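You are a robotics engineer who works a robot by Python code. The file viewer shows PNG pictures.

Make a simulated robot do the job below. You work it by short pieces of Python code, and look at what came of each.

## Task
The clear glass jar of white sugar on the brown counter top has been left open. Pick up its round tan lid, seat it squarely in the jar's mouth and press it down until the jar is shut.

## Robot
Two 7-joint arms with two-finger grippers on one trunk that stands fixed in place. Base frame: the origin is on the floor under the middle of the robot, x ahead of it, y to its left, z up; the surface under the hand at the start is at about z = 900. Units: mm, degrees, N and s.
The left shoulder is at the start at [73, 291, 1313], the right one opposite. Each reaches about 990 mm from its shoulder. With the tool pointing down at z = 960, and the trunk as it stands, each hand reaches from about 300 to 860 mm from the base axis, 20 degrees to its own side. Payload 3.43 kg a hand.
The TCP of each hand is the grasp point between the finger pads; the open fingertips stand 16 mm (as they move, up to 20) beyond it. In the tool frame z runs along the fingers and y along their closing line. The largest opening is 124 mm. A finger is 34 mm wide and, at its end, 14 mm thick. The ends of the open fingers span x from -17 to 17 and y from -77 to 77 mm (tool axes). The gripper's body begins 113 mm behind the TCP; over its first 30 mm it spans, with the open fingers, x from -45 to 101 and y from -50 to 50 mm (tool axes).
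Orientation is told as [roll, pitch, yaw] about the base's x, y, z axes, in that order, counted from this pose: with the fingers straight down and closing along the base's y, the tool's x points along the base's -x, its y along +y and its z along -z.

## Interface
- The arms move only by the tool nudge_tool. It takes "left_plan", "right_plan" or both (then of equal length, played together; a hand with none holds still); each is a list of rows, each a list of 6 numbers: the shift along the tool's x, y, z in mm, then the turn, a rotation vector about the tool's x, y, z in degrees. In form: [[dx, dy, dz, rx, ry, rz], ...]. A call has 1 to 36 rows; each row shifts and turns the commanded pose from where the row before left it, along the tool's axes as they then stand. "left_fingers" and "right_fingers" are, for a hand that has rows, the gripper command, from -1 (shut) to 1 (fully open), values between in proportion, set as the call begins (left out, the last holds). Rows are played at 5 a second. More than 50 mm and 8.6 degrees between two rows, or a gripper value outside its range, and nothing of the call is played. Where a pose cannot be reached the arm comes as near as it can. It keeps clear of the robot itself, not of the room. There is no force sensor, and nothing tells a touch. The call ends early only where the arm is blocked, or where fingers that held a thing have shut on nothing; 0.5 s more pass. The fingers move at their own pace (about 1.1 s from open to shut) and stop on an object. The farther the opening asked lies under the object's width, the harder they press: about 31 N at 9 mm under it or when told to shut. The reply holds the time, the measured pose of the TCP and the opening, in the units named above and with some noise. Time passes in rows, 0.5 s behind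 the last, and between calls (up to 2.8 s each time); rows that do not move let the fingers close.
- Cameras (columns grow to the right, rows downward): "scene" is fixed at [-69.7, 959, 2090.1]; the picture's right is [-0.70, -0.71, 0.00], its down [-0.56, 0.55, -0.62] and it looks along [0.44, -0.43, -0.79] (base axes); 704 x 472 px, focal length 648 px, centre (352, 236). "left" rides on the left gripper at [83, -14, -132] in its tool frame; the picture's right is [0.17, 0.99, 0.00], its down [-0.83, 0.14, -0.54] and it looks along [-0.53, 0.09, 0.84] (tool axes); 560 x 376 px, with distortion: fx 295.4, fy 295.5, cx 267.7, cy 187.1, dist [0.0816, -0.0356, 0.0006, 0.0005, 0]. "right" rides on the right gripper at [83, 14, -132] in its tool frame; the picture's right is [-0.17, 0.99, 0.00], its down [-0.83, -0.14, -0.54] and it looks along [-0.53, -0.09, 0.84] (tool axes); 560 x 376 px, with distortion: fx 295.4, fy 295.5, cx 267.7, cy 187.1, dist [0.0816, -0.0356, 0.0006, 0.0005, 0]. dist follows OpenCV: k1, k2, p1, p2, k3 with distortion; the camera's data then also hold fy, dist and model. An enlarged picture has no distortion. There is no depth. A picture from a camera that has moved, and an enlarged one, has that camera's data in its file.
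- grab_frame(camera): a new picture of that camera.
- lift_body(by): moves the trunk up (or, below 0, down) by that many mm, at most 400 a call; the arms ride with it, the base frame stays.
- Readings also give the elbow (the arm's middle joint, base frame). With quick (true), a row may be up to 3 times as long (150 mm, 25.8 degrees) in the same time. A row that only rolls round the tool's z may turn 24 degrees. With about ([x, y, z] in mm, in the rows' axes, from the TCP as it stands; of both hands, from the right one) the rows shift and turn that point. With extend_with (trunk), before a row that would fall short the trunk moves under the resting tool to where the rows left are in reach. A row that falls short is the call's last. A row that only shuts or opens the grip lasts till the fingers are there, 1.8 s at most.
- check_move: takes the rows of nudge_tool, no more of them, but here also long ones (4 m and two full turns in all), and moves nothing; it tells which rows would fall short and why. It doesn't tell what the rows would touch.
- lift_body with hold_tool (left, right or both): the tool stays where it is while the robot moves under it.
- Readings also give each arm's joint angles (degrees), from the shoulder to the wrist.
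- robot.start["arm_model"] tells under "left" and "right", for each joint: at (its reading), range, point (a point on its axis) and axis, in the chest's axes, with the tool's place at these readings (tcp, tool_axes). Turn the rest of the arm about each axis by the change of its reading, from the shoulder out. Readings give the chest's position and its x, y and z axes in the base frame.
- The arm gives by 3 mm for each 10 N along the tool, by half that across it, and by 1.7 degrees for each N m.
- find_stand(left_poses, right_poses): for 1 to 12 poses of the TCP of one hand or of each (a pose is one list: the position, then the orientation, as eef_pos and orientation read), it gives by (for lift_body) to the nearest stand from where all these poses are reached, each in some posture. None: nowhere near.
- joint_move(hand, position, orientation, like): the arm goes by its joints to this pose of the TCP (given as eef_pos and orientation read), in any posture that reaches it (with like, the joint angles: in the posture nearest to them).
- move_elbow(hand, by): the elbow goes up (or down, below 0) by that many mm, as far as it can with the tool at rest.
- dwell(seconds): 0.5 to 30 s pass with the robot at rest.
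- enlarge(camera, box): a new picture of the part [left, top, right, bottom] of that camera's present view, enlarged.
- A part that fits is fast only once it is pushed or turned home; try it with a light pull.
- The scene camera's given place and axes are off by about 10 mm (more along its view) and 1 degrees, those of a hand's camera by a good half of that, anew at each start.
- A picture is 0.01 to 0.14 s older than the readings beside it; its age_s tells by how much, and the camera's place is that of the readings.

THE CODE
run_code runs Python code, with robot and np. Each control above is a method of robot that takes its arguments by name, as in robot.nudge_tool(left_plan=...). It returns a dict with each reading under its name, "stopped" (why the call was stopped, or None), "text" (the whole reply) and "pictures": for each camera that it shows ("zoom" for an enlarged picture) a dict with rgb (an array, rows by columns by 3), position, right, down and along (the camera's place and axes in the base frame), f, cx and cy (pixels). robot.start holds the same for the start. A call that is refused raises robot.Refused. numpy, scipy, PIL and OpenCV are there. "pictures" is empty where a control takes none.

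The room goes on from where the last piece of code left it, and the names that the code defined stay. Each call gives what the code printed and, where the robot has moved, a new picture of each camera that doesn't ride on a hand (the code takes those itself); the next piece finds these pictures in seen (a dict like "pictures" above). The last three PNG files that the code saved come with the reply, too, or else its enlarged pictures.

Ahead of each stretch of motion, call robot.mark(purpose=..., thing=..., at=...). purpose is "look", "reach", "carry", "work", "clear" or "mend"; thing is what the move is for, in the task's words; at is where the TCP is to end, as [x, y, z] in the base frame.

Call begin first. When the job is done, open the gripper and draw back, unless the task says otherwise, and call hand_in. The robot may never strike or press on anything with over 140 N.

Request:
begin()

```text
The code runs in /workdir/runs/start0.
time: 0.0
left_eef_pos: [435.7, 570.4, 1295.6]
left_orientation: [0.0, 0.0, 0.0]
left_grip_width: 124.1
left_joint angles: [18.1, 138.5, 9.2, 95.2, -81.7, 47.4, 106.4]
left_elbow: [144.3, 542.7, 1599.7]
right_eef_pos: [353.8, 16.2, 1305.7]
right_orientation: [0.0, -0.1, -0.1]
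right_grip_width: 124.0
right_joint angles: [163.7, 2.4, -84.4, 103.2, -83.6, 47.8, -163.9]
right_elbow: [329.4, -273.5, 1600.2]
trunk travel left (down, up): [-468.0, 123.0]
chest position: [53.5, -0.5, 1321.8]
chest axes: [[0.8988, -0.0002, -0.4383], [0.0002, 1.0, 0.0], [0.4383, -0.0001, 0.8988]]
at 0 s; pictures: scene
```

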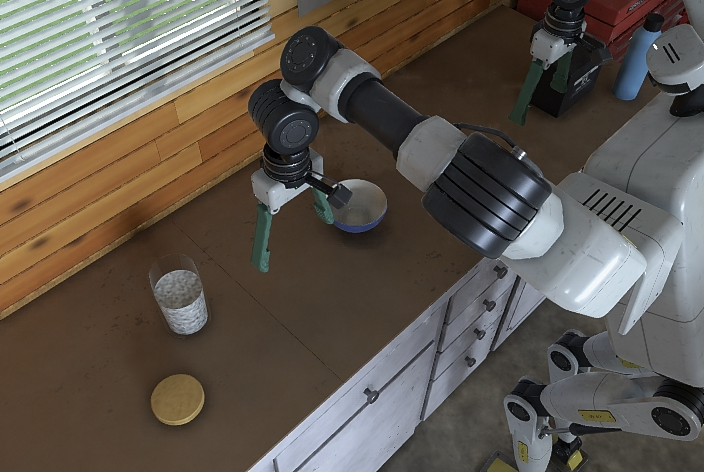

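```python
from PIL import Image
print(robot.start.keys())
print(robot.start['arm_model'])
def save(p,name):
    Image.fromarray(np.asarray(p['rgb']).astype(np.uint8)).save(name)
def info(p): print({k:v for k,v in p.items() if k!='rgb'}, np.asarray(p['rgb']).shape)
S0=robot.start['pictures']['scene']; info(S0)
r=robot.enlarge(camera='scene',box=[120,240,240,350]); Zj=r['pictures']['zoom']; info(Zj); save(Zj,'zj.png')
r=robot.enlarge(camera='scene',box=[125,355,235,445]); Zl=r['pictures']['zoom']; info(Zl); save(Zl,'zl.png')
r=robot.grab_frame(camera='left'); L0=r['pictures']['left']; info(L0); save(L0,'l0.png')
```

```text
dict_keys(['stopped', 'text', 'time', 'left_eef_pos', 'left_orientation', 'left_grip_width', 'left_joint angles', 'left_elbow', 'right_eef_pos', 'right_orientation', 'right_grip_width', 'right_joint angles', 'right_elbow', 'trunk travel left (down, up)', 'chest position', 'chest axes', 'pictures', 'arm_model'])
{'left': {'at': [18.12, 138.55, 9.21, 95.15, -81.74, 47.44, 106.45], 'range': [[-66.0, 170.0], [-23.0, 147.0], [-147.0, 147.0], [2.0, 144.0], [-84.0, 84.0], [-115.0, 115.0], [-172.0, 172.0]], 'point': [[20.0, 216.0, 0.0], [20.0, 291.0, 0.0], [-6.9, 367.4, 82.2], [-40.6, 541.9, 287.2], [208.1, 513.5, 405.2], [247.0, 570.2, 363.8], [271.1, 570.2, 314.4]], 'axis': [[0.0, -1.0, 0.0], [0.9504, 0.0, 0.311], [0.2331, -0.662, -0.7123], [0.3554, 0.7398, -0.5713], [0.1509, -0.6485, -0.7461], [-0.8618, 0.2834, -0.4207], [-0.4387, -0.0002, 0.8986]], 'slides': [False, False, False, False, False, False, False], 'tcp': [354.5, 570.2, 143.6], 'tool_axes': [[-0.8986, 0.0003, -0.4387], [0.0002, 1.0, 0.0003], [0.4387, 0.0002, -0.8986]]}, 'right': {'at': [163.67, 2.37, -84.44, 103.18, -83.65, 47.78, -163.94], 'range': [[-66.0, 170.0], [-23.0, 147.0], [-147.0, 147.0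], [2.0, 144.0], [-84.0, 84.0], [-115.0, 115.0], [-172.0, 172.0]], 'point': [[20.0, -216.1, 0.0], [20.0, -291.0, 0.0], [52.4, -295.7, 110.7], [125.5, -275.0, 371.1], [94.3, -0.2, 359.4], [169.3, 16.2, 336.0], [193.4, 16.2, 286.6]], 'axis': [[0.0, -1.0, 0.0], [0.9597, 0.0, -0.2811], [0.2809, -0.0414, 0.9589], [-0.9563, -0.0968, 0.2759], [0.2549, 0.1864, 0.9488], [-0.2482, 0.961, -0.1221], [0.4392, -0.0007, -0.8984]], 'slides': [False, False, False, False, False, False, False], 'tcp': [276.9, 16.0, 115.9], 'tool_axes': [[-0.8984, 0.0001, -0.4392], [0.0004, 1.0, -0.0006], [0.4392, -0.0007, -0.8984]]}}
{'position': array([ -69.7,  959. , 2090.1]), 'right': array([-0.701 , -0.7132,  0.    ]), 'down': array([-0.5602,  0.5506, -0.6189]), 'along': array([ 0.4414, -0.4338, -0.7854]), 'f': 648.4, 'cx': 352.0, 'cy': 236.0, 'age_s': 0.025} (472, 704, 3)
{'position': array([ -69.7,  959. , 2090.1]), 'right': array([-0.701 , -0.7132,  0.    ]), 'down': array([-0.5602,  0.5506, -0.6189]), 'along': array([ 0.4414, -0.4338, -0.7854]), 'f': 2782.2, 'cx': 1090.0, 'cy': -17.2, 'age_s': 0.025} (472, 704, 3)
{'position': array([ -69.7,  959. , 2090.1]), 'right': array([-0.701 , -0.7132,  0.    ]), 'down': array([-0.5602,  0.5506, -0.6189]), 'along': array([ 0.4414, -0.4338, -0.7854]), 'f': 3400.5, 'cx': 1254.0, 'cy': -624.1, 'age_s': 0.025} (472, 704, 3)
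{'position': array([ 353. ,  557.1, 1429.7]), 'right': array([-0.1648,  0.9864, -0.002 ]), 'down': array([0.8299, 0.1397, 0.5401]), 'along': array([ 0.533 ,  0.0873, -0.8416]), 'f': 295.4, 'cx': 267.7, 'cy': 187.1, 'fy': 295.5, 'dist': array([ 0.0816, -0.0356,  0.0006,  0.0005,  0.    ]), 'model': 'radial', 'age_s': 0.018} (376, 560, 3)
at 0 s; pictures: zj.png, zl.png, l0.png
```

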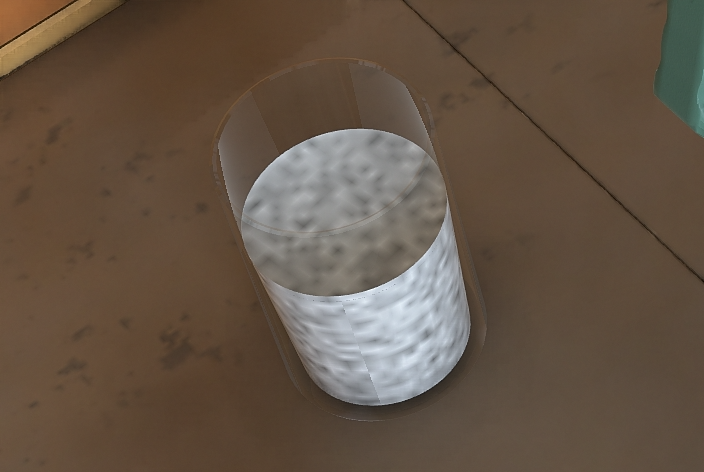

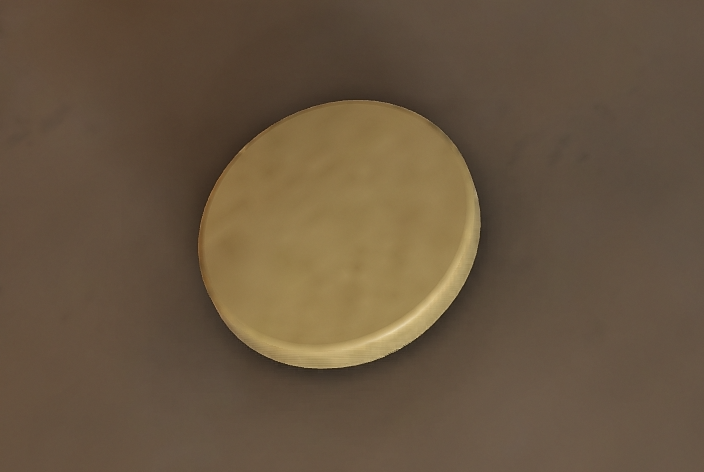

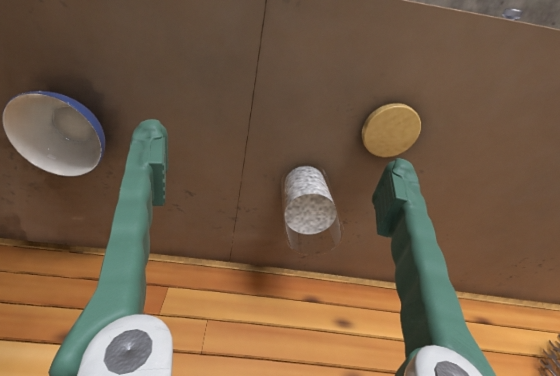

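```python
r=robot.enlarge(camera='left',box=[345,95,440,165]); Ll=r['pictures']['zoom']; info(Ll); save(Ll,'ll.png')
r=robot.enlarge(camera='left',box=[260,155,360,265]); Lj=r['pictures']['zoom']; info(Lj); save(Lj,'lj.png')
r=robot.grab_frame(camera='right'); R0=r['pictures']['right']; info(R0); save(R0,'r0.png')
```

```text
{'position': array([ 353. ,  557.1, 1429.7]), 'right': array([-0.1648,  0.9864, -0.002 ]), 'down': array([0.8299, 0.1397, 0.5401]), 'along': array([ 0.533 ,  0.0873, -0.8416]), 'f': 1600.1, 'cx': -382.6, 'cy': 492.8, 'age_s': 0.018} (375, 560, 3)
{'position': array([ 353. ,  557.1, 1429.7]), 'right': array([-0.1648,  0.9864, -0.002 ]), 'down': array([0.8299, 0.1397, 0.5401]), 'along': array([ 0.533 ,  0.0873, -0.8416]), 'f': 1013.2, 'cx': 136.2, 'cy': 109.7, 'age_s': 0.018} (375, 560, 3)
{'position': array([ 270.8,   29.6, 1436.4]), 'right': array([1.656e-01, 9.862e-01, 1.000e-04]), 'down': array([ 0.83  , -0.1394,  0.54  ]), 'along': array([ 0.5326, -0.0894, -0.8417]), 'f': 295.4, 'cx': 267.7, 'cy': 187.1, 'fy': 295.5, 'dist': array([ 0.0816, -0.0356,  0.0006,  0.0005,  0.    ]), 'model': 'radial', 'age_s': 0.048} (376, 560, 3)
at 0 s; pictures: ll.png, lj.png, r0.png
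```

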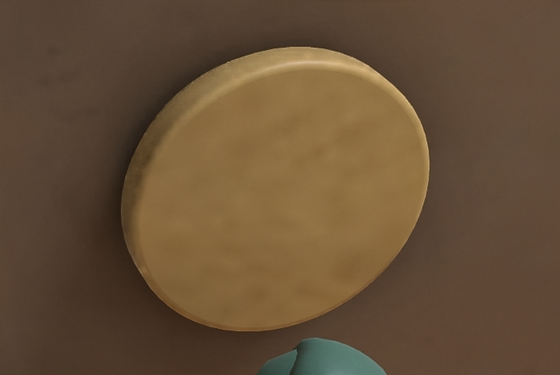

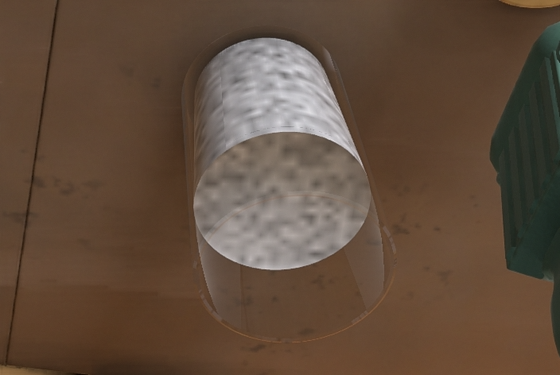

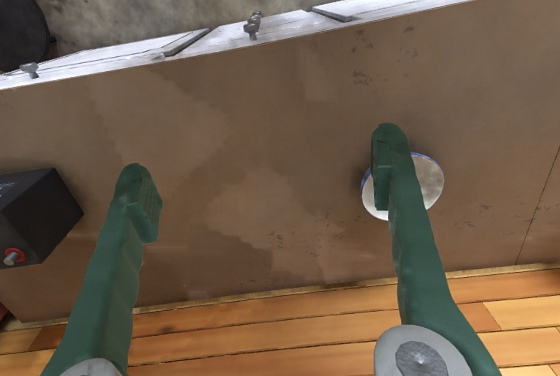

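```python
import cv2
from scipy.optimize import least_squares
def ray(p,u,v):
    if 'dist' in p and p.get('dist') is not None:
        K=np.array([[p['f'],0,p['cx']],[0,p.get('fy',p['f']),p['cy']],[0,0,1]])
        x,y=cv2.undistortPoints(np.array([[[u,v]]],float),K,np.array(p['dist']))[0,0]
    else:
        x=(u-p['cx'])/p['f']; y=(v-p['cy'])/p['f']
    d=np.array(p['along'])+x*np.array(p['right'])+y*np.array(p['down'])
    return d/np.linalg.norm(d)
def onz(p,u,v,z):
    d=ray(p,u,v); o=np.array(p['position']); return o+d*(z-o[2])/d[2]
def proj(p,P):
    P=np.atleast_2d(P)-np.array(p['position'])
    x=P@np.array(p['right']); y=P@np.array(p['down']); z=P@np.array(p['along'])
    x=x/z;y=y/z
    if 'dist' in p and p.get('dist') is not None:
        k1,k2,p1,p2,k3=p['dist']; r2=x*x+y*y; rad=1+k1*r2+k2*r2*r2
        x,y=x*rad+2*p1*x*y+p2*(r2+2*x*x), y*rad+p1*(r2+2*y*y)+2*p2*x*y
    return np.stack([p['cx']+p['f']*x,p['cy']+p.get('fy',p['f'])*y],1)
def tri(obs):
    A=np.zeros((3,3));b=np.zeros(3)
    for p,u,v in obs:
        d=ray(p,u,v);M=np.eye(3)-np.outer(d,d);A+=M;b+=M@np.array(p['position'])
    X=np.linalg.solve(A,b)
    return X,[np.linalg.norm(np.cross(X-np.array(p['position']),ray(p,u,v))) for p,u,v in obs]
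print('lid top',tri([(Zl,337,224),(Ll,281,196)]))
print('sugar top',tri([(Zj,344,212),(Lj,282,200)]))
print('rim',tri([(Zj,323,146),(Lj,296,267)]))
for z in (900,920,930):
    print(z,onz(Zl,337,224,z),onz(Ll,281,196,z), np.linalg.norm(onz(Zl,198,250,z)-onz(Zl,480,212,z)))
```

```text
lid top (array([537.59451864, 824.99032629, 903.81818169]), [np.float64(11.204407726715191), np.float64(11.204407726715191)])
sugar top (array([699.08089605, 697.20477679, 972.90086182]), [np.float64(8.41512214599081), np.float64(8.415122145991017)])
rim (array([ 697.2828598 ,  696.93874205, 1030.54481565]), [np.float64(7.338800021515055), np.float64(7.338800021515159)])
900 [551.74338287 827.10283312 900.        ] [527.60699801 821.48090351 900.        ] 103.47668458405762
920 [541.29983387 829.31940596 920.        ] [521.01432298 811.49861529 920.        ] 101.73772677237709
930 [536.07805938 830.42769238 930.        ] [517.71798547 806.50747118 930.        ] 100.8682478665367
at 0 s; pictures: none, as the robot has not moved
```

```python
from scipy.spatial.transform import Rotation as Rot, Slerp
RB=np.diag([-1.,1,-1])
def Rof(o): return Rot.from_euler('xyz',o,degrees=True).as_matrix()@RB
def rows_from(poses,p0,R0_):
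    rows=[];p=np.array(p0,float);R=R0_.copy()
    for q,Q in poses:
        rows.append(list(R.T@(np.array(q)-p))+list(Rot.from_matrix(R.T@Q).as_rotvec(degrees=True)))
        p=np.array(q,float);R=Q
    return [[float(x) for x in r] for r in rows]
def line(p0,R0_,p1,R1,n,ease=True):
    sl=Slerp([0,1],Rot.from_matrix([R0_,R1]));out=[]
    for i in range(1,n+1):
        t=i/n
        if ease: t=0.5*t+0.5*(3*t*t-2*t**3)
        out.append((np.array(p0)*(1-t)+np.array(p1)*t, sl(min(t,1)).as_matrix()))
    return out
p0=np.array(robot.start['left_eef_pos']);Rs=Rof(robot.start['left_orientation'])
for yaw in (0,20,40,60):
    Q=Rof([0,0,yaw])
    poses=[([527,821,1040],Q),([527,821,920],Q),([527,821,1090],Q),([697,697,1100],Q),([697,697,1030],Q)]
    r=robot.check_move(left_plan=rows_from(poses,p0,Rs))
    print(yaw,r['text'])
    print(robot.find_stand(left_poses=[list(p)+[0,0,yaw] for p,_ in poses])['text'])
```

```text
0 left hand would fall short: row 4, 5 (row 4: joint 2 at its end (1 is at the shoulder); short by 7.0 mm and 0.0 degrees; the last pose is in reach with the trunk moved by -50.0 mm; with extend_with the robot looks for a place from which the rows are in reach)
by: None
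20 left hand would fall short: row 4, 5 (row 4: joint 2 at its end (1 is at the shoulder); short by 7.0 mm and 0.0 degrees; the last pose is in reach with the trunk moved by -50.0 mm; with extend_with the robot looks for a place from which the rows are in reach)
by: None
40 left hand would fall short: row 4, 5 (row 4: joint 2, 7 at its end (1 is at the shoulder); short by 22.0 mm and 1.0 degrees; the last pose is in reach with the trunk moved by -50.0 mm; with extend_with the robot looks for a place from which the rows are in reach)
by: None
60 left hand would fall short: row 4, 5 (row 4: joint 2, 7 at its end (1 is at the shoulder); short by 53.0 mm and 0.0 degrees; the last pose is in reach with the trunk moved by -50.0 mm; with extend_with the robot looks for a place from which the rows are in reach)
by: None
at 0 s; pictures: scene
```

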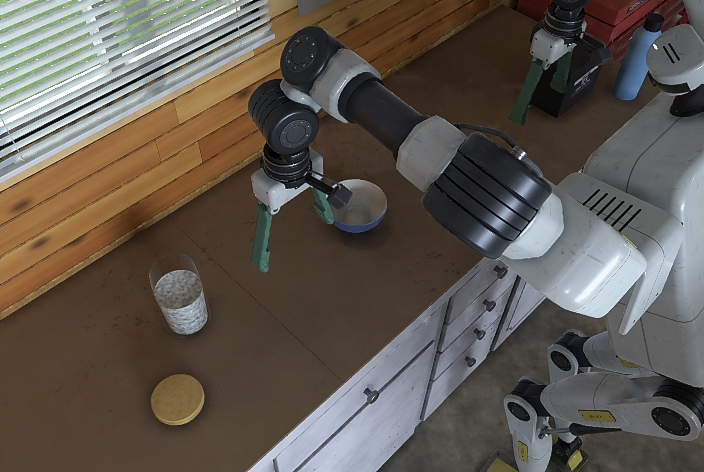

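```python
for yaw in (-30,0,20):
  for P in ([[527,821,920]],[[527,821,1090]],[[697,697,1100]],[[697,697,1030]],[[697,697,1070],[697,697,1020],[527,821,910]],[[717,717,1070],[717,717,1020]]):
    print(yaw,P,robot.find_stand(left_poses=[list(p)+[0,0,yaw] for p in P])['text'])
AM=robot.start['arm_model']['left']
def fk(q,AM=AM):
    R=np.eye(3);t=np.zeros(3);pts=[]
    for i in range(7):
        a=np.array(AM['axis'][i]);a/=np.linalg.norm(a);p=np.array(AM['point'][i])
        Ri=Rot.from_rotvec(a*np.radians(q[i]-AM['at'][i])).as_matrix()
        pts.append(R@p+t)
        t=R@(p-Ri@p)+t;R=R@Ri
    return R@np.array(AM['tcp'])+t,R@np.array(AM['tool_axes']).T,np.array(pts)
C0=np.array(robot.start['chest position']);CA=np.array(robot.start['chest axes']).T
p,R,pts=fk(AM['at']);print(C0+CA@p,CA@R);print(C0+pts@CA.T)
```

```text
-30 [[527, 821, 920]] by: -200.0
-30 [[527, 821, 1090]] by: 0.0
-30 [[697, 697, 1100]] by: None
-30 [[697, 697, 1030]] by: None
-30 [[697, 697, 1070], [697, 697, 1020], [527, 821, 910]] by: None
-30 [[717, 717, 1070], [717, 717, 1020]] by: None
0 [[527, 821, 920]] by: -200.0
0 [[527, 821, 1090]] by: 0.0
0 [[697, 697, 1100]] by: None
0 [[697, 697, 1030]] by: None
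0 [[697, 697, 1070], [697, 697, 1020], [527, 821, 910]] by: None
0 [[717, 717, 1070], [717, 717, 1020]] by: None
20 [[527, 821, 920]] by: -200.0
20 [[527, 821, 1090]] by: 0.0
20 [[697, 697, 1100]] by: None
20 [[697, 697, 1030]] by: None
20 [[697, 697, 1070], [697, 697, 1020], [527, 821, 910]] by: None
20 [[717, 717, 1070], [717, 717, 1020]] by: None
[ 435.17852  569.61474 1295.49033] [[-9.9994383e-01  5.1125000e-04  4.4722000e-04]
 [ 5.2359000e-04  9.9999993e-01  2.0212000e-04]
 [-4.4718000e-04  1.8198000e-04 -9.9994389e-01]]
[[  71.5192   215.496   1313.034  ]
 [  71.5342   290.496   1313.034  ]
 [  83.40002  366.89316 1398.70563]
 [ 142.99686  541.3794  1597.73034]
 [ 418.24214  512.91786 1594.78353]
 [ 435.07118  569.61422 1540.52334]
 [ 435.08024  569.61434 1485.55959]]
at 0 s; pictures: scene
```

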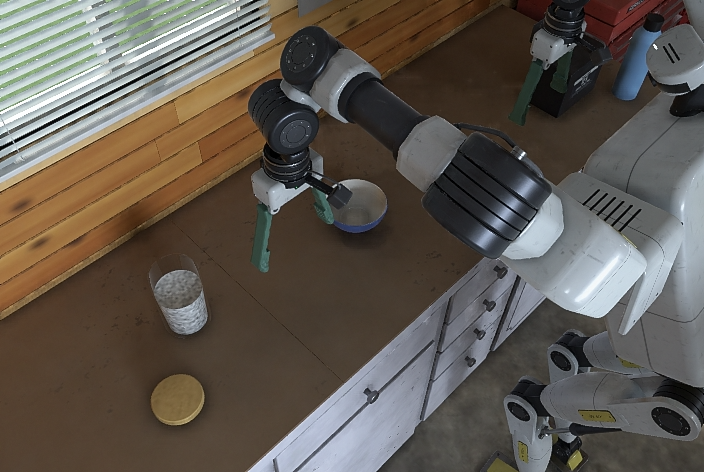

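```python
lo=np.array(AM['range'])[:,0];hi=np.array(AM['range'])[:,1]
def ik(P,Q,q0,C=C0,A=CA):
    def f(q):
        p,R,_=fk(q)
        return np.r_[C+A@p-P,5*Rot.from_matrix((A@R)@Q.T).as_rotvec(degrees=True),0.03*(q-q0)]
    s=least_squares(f,np.clip(q0,lo+.1,hi-.1),bounds=(lo,hi));return s.x,np.linalg.norm(s.fun[:6])
for pit in (-12,-20):
  for yaw in (10,20,30,40):
    Q=Rof([0,pit,yaw])
    poses=[([527,821,1040],Q),([527,821,915],Q),([527,821,1090],Q),([697,697,1100],Q),([697,697,1020],Q),([717,717,1020],Q)]
    r=robot.check_move(left_plan=rows_from(poses,p0,Rs))
    print(pit,yaw,r['text'])
    q=np.array(AM['at']);pp,RR=p0,Rs
    for i,(P,Q) in enumerate(poses):
        for a,b in line(pp,RR,P,Q,6,False): q,e=ik(a,b,q)
        pp,RR=np.array(P),Q
        if i in(1,4): print('   ',P,q.round(0),round(e,1))
```

```text
-12 10 every row is in reach
    [527, 821, 915] [-43. 118.  17.  54. -31.  34. 109.] 0.0
    [697, 697, 1020] [-46. 140.  21.  40. -40.  46. 120.] 0.0
-12 20 every row is in reach
    [527, 821, 915] [-43. 118.  17.  56. -33.  31. 119.] 0.0
    [697, 697, 1020] [-46. 141.  22.  41. -43.  44. 129.] 0.0
-12 30 every row is in reach
    [527, 821, 915] [-42. 118.  18.  57. -35.  28. 129.] 0.0
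    [697, 697, 1020] [-46. 142.  22.  41. -45.  42. 138.] 0.0
-12 40 left hand would fall short: row 6 (row 6: joint 2 at its end (1 is at the shoulder); short by 5.0 mm and 0.0 degrees; another posture of the arm reaches the last pose; with extend_with the robot looks for a place from which the rows are in reach)
    [527, 821, 915] [-43. 119.  19.  57. -37.  26. 138.] 0.0
    [697, 697, 1020] [-47. 143.  22.  39. -47.  42. 148.] 0.0
-20 10 every row is in reach
    [527, 821, 915] [-35. 111.  14.  63. -26.  24. 108.] 0.0
    [697, 697, 1020] [-39. 133.  24.  56. -36.  30. 123.] 0.0
-20 20 every row is in reach
    [527, 821, 915] [-34. 111.  14.  66. -29.  19. 118.] 0.0
    [697, 697, 1020] [-38. 134.  24.  57. -38.  27. 133.] 0.0
-20 30 every row is in reach
    [527, 821, 915] [-34. 112.  14.  68. -31.  15. 129.] 0.0
    [697, 697, 1020] [-39. 135.  24.  57. -41.  24. 143.] 0.0
-20 40 every row is in reach
    [527, 821, 915] [-35. 114.  15.  68. -33.  12. 140.] 0.0
    [697, 697, 1020] [-40. 137.  25.  56. -44.  23. 152.] 0.0
at 0 s; pictures: scene
```

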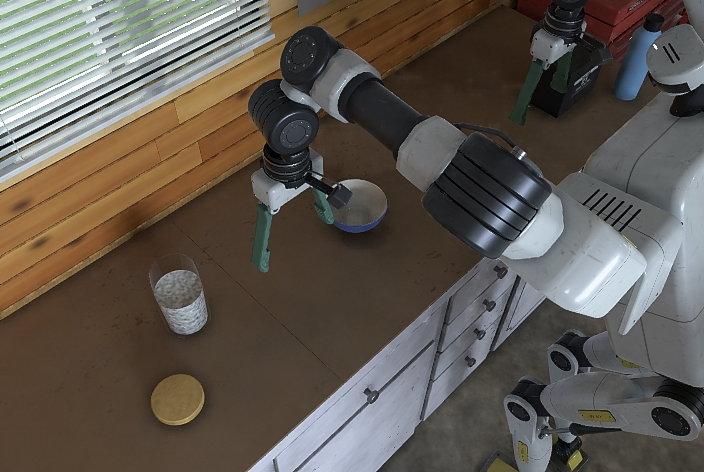

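```python
def mosaic(cam='left',F=1000.,nx=4,ny=4):
    base=robot.grab_frame(camera=cam); b=base['pictures'][cam]
    W=int(560*F/295.4);H=int(376*F/295.4)
    M={k:np.array(b[k]) for k in('position','right','down','along')};M.update(f=F,cx=267.7*F/295.4,cy=187.1*F/295.4)
    acc=np.zeros((H,W,3),np.float32);wt=np.zeros((H,W),np.float32)
    for i in range(nx):
        for j in range(ny):
            box=[max(0,560*i//nx-6),max(0,376*j//ny-4),min(560,560*(i+1)//nx+6),min(376,376*(j+1)//ny+4)]
            z=robot.enlarge(camera=cam,box=box)['pictures']['zoom']
            s=F/z['f'];A=np.array([[s,0,M['cx']-s*z['cx']],[0,s,M['cy']-s*z['cy']]])
            im=np.asarray(z['rgb']).astype(np.float32);h,w=im.shape[:2]
            ww=np.minimum.outer(np.minimum(np.arange(h),np.arange(h)[::-1]),np.minimum(np.arange(w),np.arange(w)[::-1])).astype(np.float32)**2
            acc+=cv2.warpAffine(im*ww[...,None],A,(W,H));wt+=cv2.warpAffine(ww,A,(W,H))
    M['rgb']=(acc/np.maximum(wt,1e-6)[...,None]).clip(0,255).astype(np.uint8)
    M['base']=base
    return M
M0=mosaic();save(M0,'m0.png');print(M0['base'].keys());print(M0['base']['text'])
```

```text
dict_keys(['stopped', 'text', 'taken', 'pictures'])
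taken
at 0 s; pictures: m0.png
```

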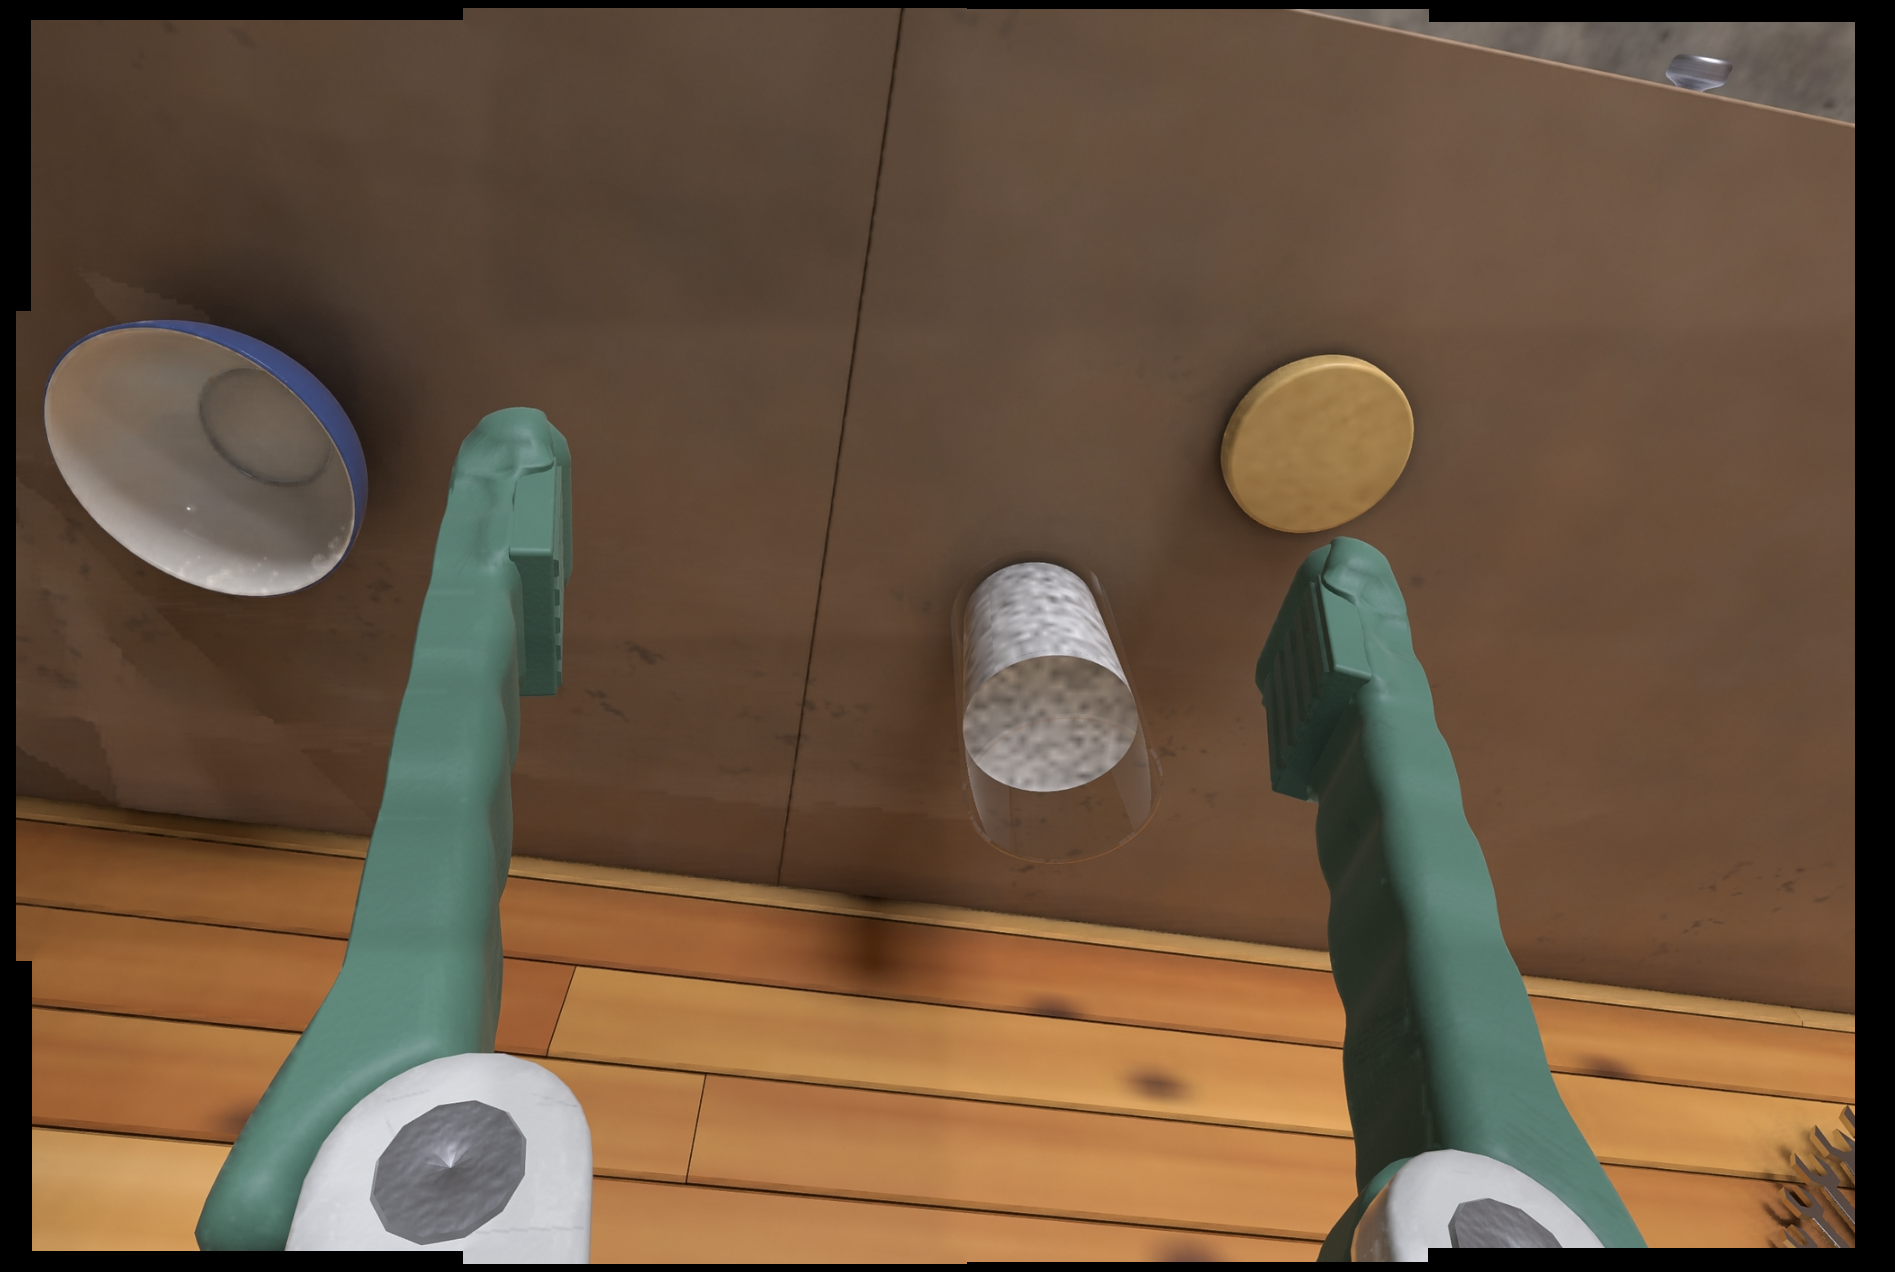

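```python
r=robot.enlarge(camera='scene',box=[235,150,365,280]); Zg0=r['pictures']['zoom']; save(Zg0,'zg0.png')
r=robot.enlarge(camera='scene',box=[495,20,600,135]); Zg1=r['pictures']['zoom']; save(Zg1,'zg1.png')
# nominal camera in tool frame
def camtool(M):
    rr=np.array([0.1656,0.9862,0]);al=np.array([-0.5326,0.0894,0.8417]);al/=np.linalg.norm(al);rr-=al*(rr@al);rr/=np.linalg.norm(rr)
    return dict(position=np.array([83,-14,-132.]),right=rr,down=np.cross(al,rr),along=al,f=M['f'],cx=M['cx'],cy=M['cy'])
CT=camtool(M0);print(CT)
im=M0['rgb'].copy()
for s in(-1,1):
    for y in (62,77):
        pts=proj(CT,np.array([[17,s*y,16],[-17,s*y,16],[-17,s*y,-16],[17,s*y,-16]]))
        cv2.polylines(im,[pts.round().astype(np.int32)],True,(255,0,0) if y==62 else (255,255,0),1)
Image.fromarray(im[300:900,350:1550]).save('ov.png')
```

```text
{'position': array([  83.,  -14., -132.]), 'right': array([1.65581667e-01, 9.86196081e-01, 2.71667913e-05]), 'down': array([-0.8300315 ,  0.13937661, -0.54002025]), 'along': array([-0.53256964,  0.0893949 ,  0.84165202]), 'f': 1000.0, 'cx': 906.2288422477997, 'cy': 633.378469871361}
at 0 s; pictures: zg0.png, zg1.png, ov.png
```

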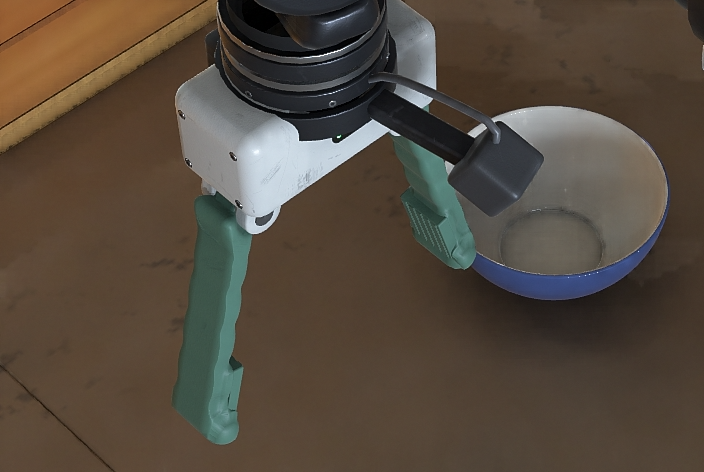

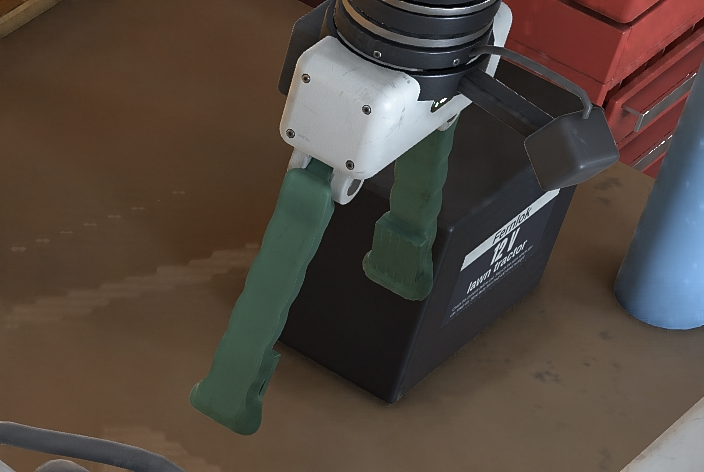

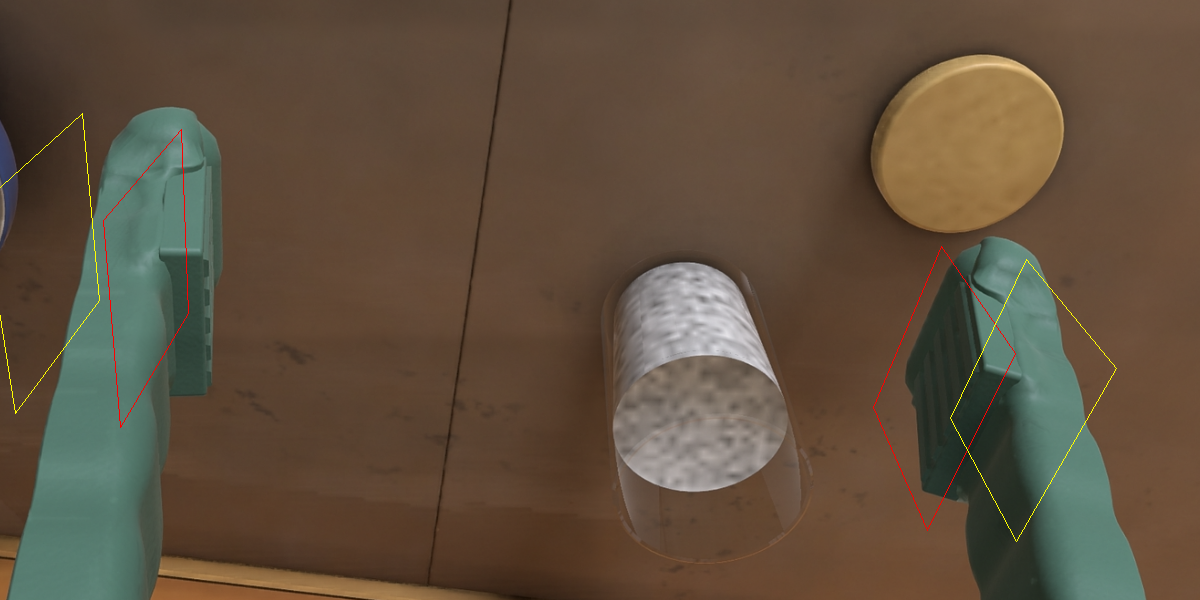

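```python
ORI=[0,-13,25];QG=Rof(ORI)
cmd=[p0.copy(),Rs.copy()]
LOG=[]
def go(poses,**kw):
    rows=rows_from(poses,cmd[0],cmd[1])
    r=robot.nudge_tool(left_plan=rows,**kw)
    cmd[0]=np.array(poses[-1][0],float);cmd[1]=poses[-1][1]
    LOG.append((cmd[0].copy(),cmd[1].copy(),r))
    print('stopped',r['stopped'],'cmd',cmd[0].round(1));
    for k in('time','left_eef_pos','left_orientation','left_grip_width','left_joint angles','chest position'):print(' ',k,r[k])
    return r
T1=np.array([497,803,1060.])
robot.mark(purpose='reach',thing='round tan lid',at=T1.tolist())
r=go(line(cmd[0],cmd[1],T1,QG,11))
M1=mosaic();save(M1,'m1.png');print({k:M1[k] for k in('position','right','down','along')})
print(T1+QG@CT['position'],QG@CT['along'])
r=robot.enlarge(camera='scene',box=[100,280,280,440]); Zg2=r['pictures']['zoom']; save(Zg2,'zg2.png')
```

```text
stopped None cmd [ 497.  803. 1060.]
  time 2.7
  left_eef_pos [499.1, 804.2, 1061.3]
  left_orientation [0.2, -12.9, 24.7]
  left_grip_width 124.1
  left_joint angles [-4.7, 117.2, 0.1, 71.6, -51.4, 26.7, 117.9]
  chest position [53.7, -0.4, 1321.5]
{'position': array([ 403.4,  744.1, 1172.2]), 'right': array([-0.5604,  0.8275, -0.0352]), 'down': array([0.5686, 0.4153, 0.71  ]), 'along': array([ 0.6022,  0.3778, -0.7033])}
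[ 402.70959818  743.58437268 1169.94591104] [ 0.60411296  0.38033886 -0.70027843]
at 3 s; pictures: scene, m1.png, zg2.png
```

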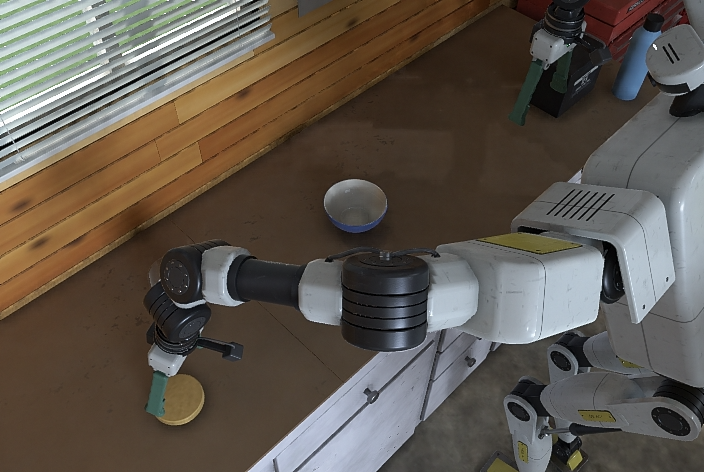

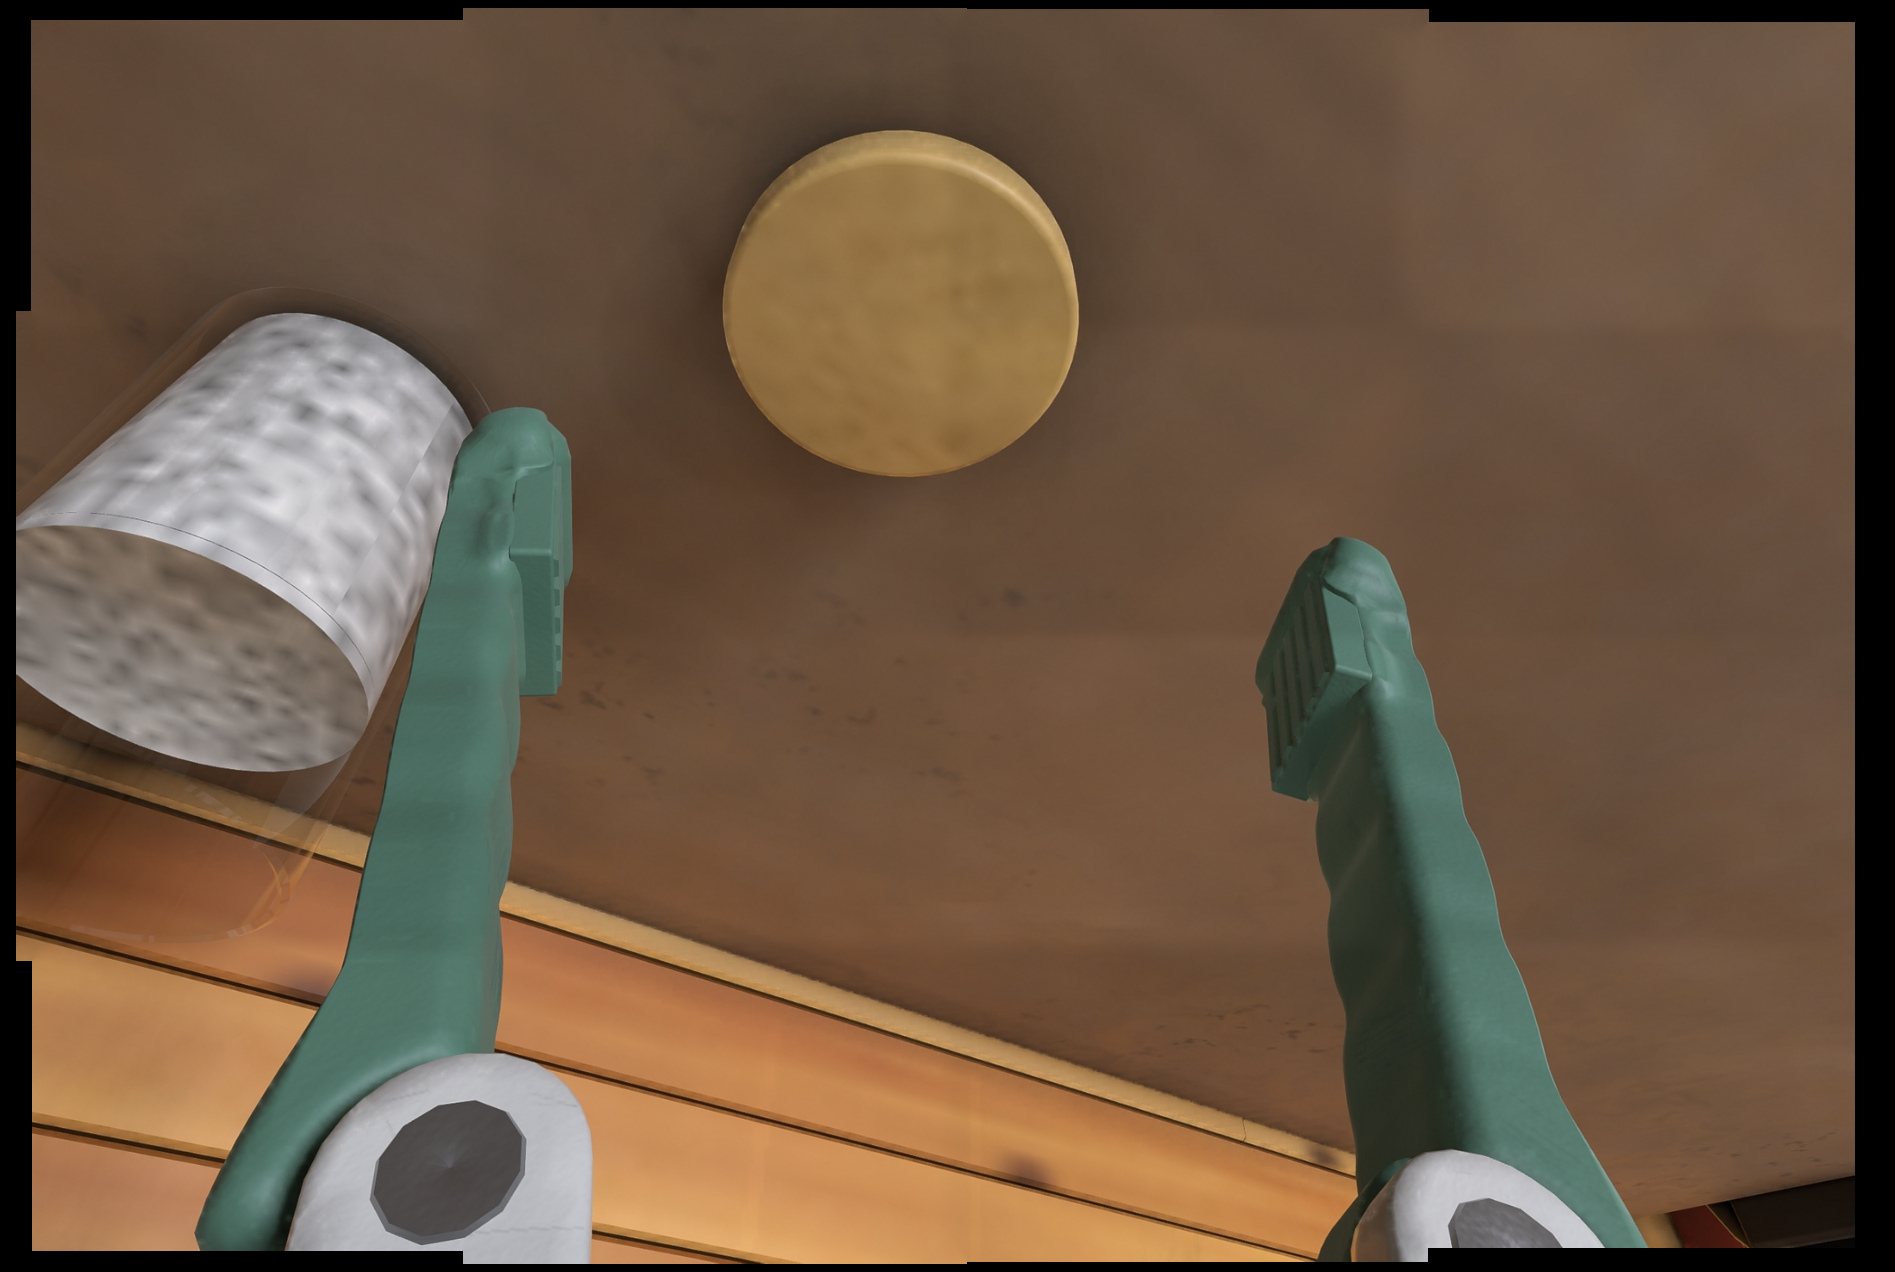

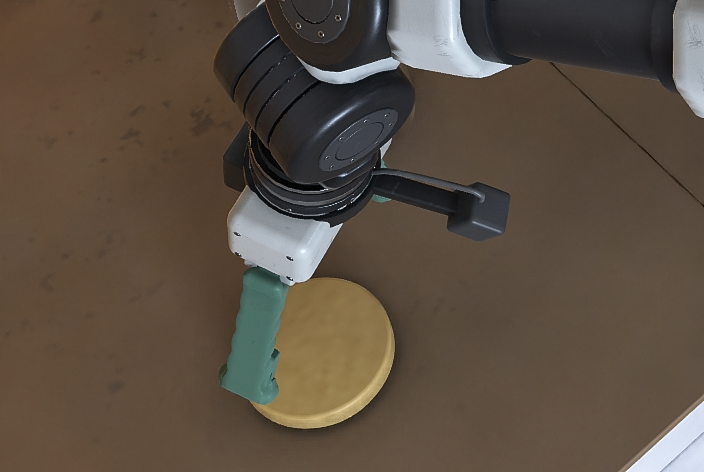

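```python
from scipy.ndimage import map_coordinates, gaussian_filter
def refine(im,pts,nrm,w=4,sig=0.8):
    g=gaussian_filter(np.asarray(im).astype(np.float32),(sig,sig,0));ts=np.arange(-w,w+.01,0.25);out=[];st=[]
    for p,n in zip(pts,nrm):
        xy=p[None]+ts[:,None]*n[None]
        v=np.stack([map_coordinates(g[...,c],[xy[:,1],xy[:,0]],order=1) for c in range(3)],1)
        d=np.linalg.norm(v[4:]-v[:-4],axis=1);k=d.argmax();out.append(p+ts[k+2]*n);st.append(d[k])
    return np.array(out),np.array(st)
def lidcontour(p,seed,n=80,thr=118):
    im=np.asarray(p['rgb']).astype(np.float32);g=gaussian_filter(im,(1,1,0))
    m=((g[...,1]-g[...,2]>27)&(g[...,0]>g[...,1])).astype(np.uint8)
    m=cv2.morphologyEx(m,cv2.MORPH_OPEN,np.ones((5,5),np.uint8))
    _,lab=cv2.connectedComponents(m);m=(lab==lab[seed[1],seed[0]]).astype(np.uint8)
    c=max(cv2.findContours(m,cv2.RETR_EXTERNAL,cv2.CHAIN_APPROX_NONE)[0],key=len)[:,0].astype(float)
    idx=np.linspace(0,len(c),n,endpoint=False).astype(int)
    t=c[(idx+10)%len(c)]-c[idx-10];nr=np.stack([t[:,1],-t[:,0]],1);nr/=np.linalg.norm(nr,axis=1)[:,None]
    return refine(im,c[idx],nr,3)[0]
def show(p,pts,name=None,pad=30,sc=2,col=(255,0,0),extra=None):
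    pts=np.array(pts);a=np.maximum(pts.min(0)-pad,0).astype(int);b=(pts.max(0)+pad).astype(int)
    im=np.asarray(p['rgb']).astype(np.uint8)[a[1]:b[1],a[0]:b[0]];im=cv2.resize(im,None,fx=sc,fy=sc,interpolation=cv2.INTER_CUBIC)
    for q in pts: cv2.circle(im,tuple(((q-a+.5)*sc-.5).round().astype(int).tolist()),1,col,-1)
    if extra is not None:
        for q in extra: cv2.circle(im,tuple(((q-a+.5)*sc-.5).round().astype(int).tolist()),1,(0,255,255),-1)
    if name: Image.fromarray(im).save(name)
    return im
def hcat(ims,name):
    H=max(i.shape[0] for i in ims);Image.fromarray(np.hstack([np.pad(i,((0,H-i.shape[0]),(0,4),(0,0))) for i in ims])).save(name)
lc0=lidcontour(M0,(1318,445));lc1=lidcontour(M1,(900,310));lcs=lidcontour(Zl,(337,224))
hcat([show(M0,lc0),show(M1,lc1),show(Zl,lcs)],'a.png')
def ortho(p,z,x0=400,x1=950,y0=400,y1=1300,s=1.5):
    X,Y=np.meshgrid(np.arange(x0,x1,1/s),np.arange(y0,y1,1/s),indexing='ij')
    uv=proj(p,np.stack([X.ravel(),Y.ravel(),np.full(X.size,z)],1)).astype(np.float32)
    return cv2.remap(np.asarray(p['rgb']).astype(np.uint8),uv[:,0].reshape(X.shape),uv[:,1].reshape(X.shape),cv2.INTER_LINEAR)
print(tri([(M0,1320,447),(M1,901,318)]))
def enh(o):
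    g=o.astype(np.float32).mean(2);return (128+12*(gaussian_filter(g,1)-gaussian_filter(g,10))).clip(0,255).astype(np.uint8)
Image.fromarray(np.vstack([enh(ortho(M0,900)),enh(ortho(M1,900))])).save('b.png')
```

```text
(array([520.12753203, 810.56727392, 919.54589448]), [np.float64(0.686216891262905), np.float64(0.6862168912629377)])
at 3 s; pictures: b.png
```

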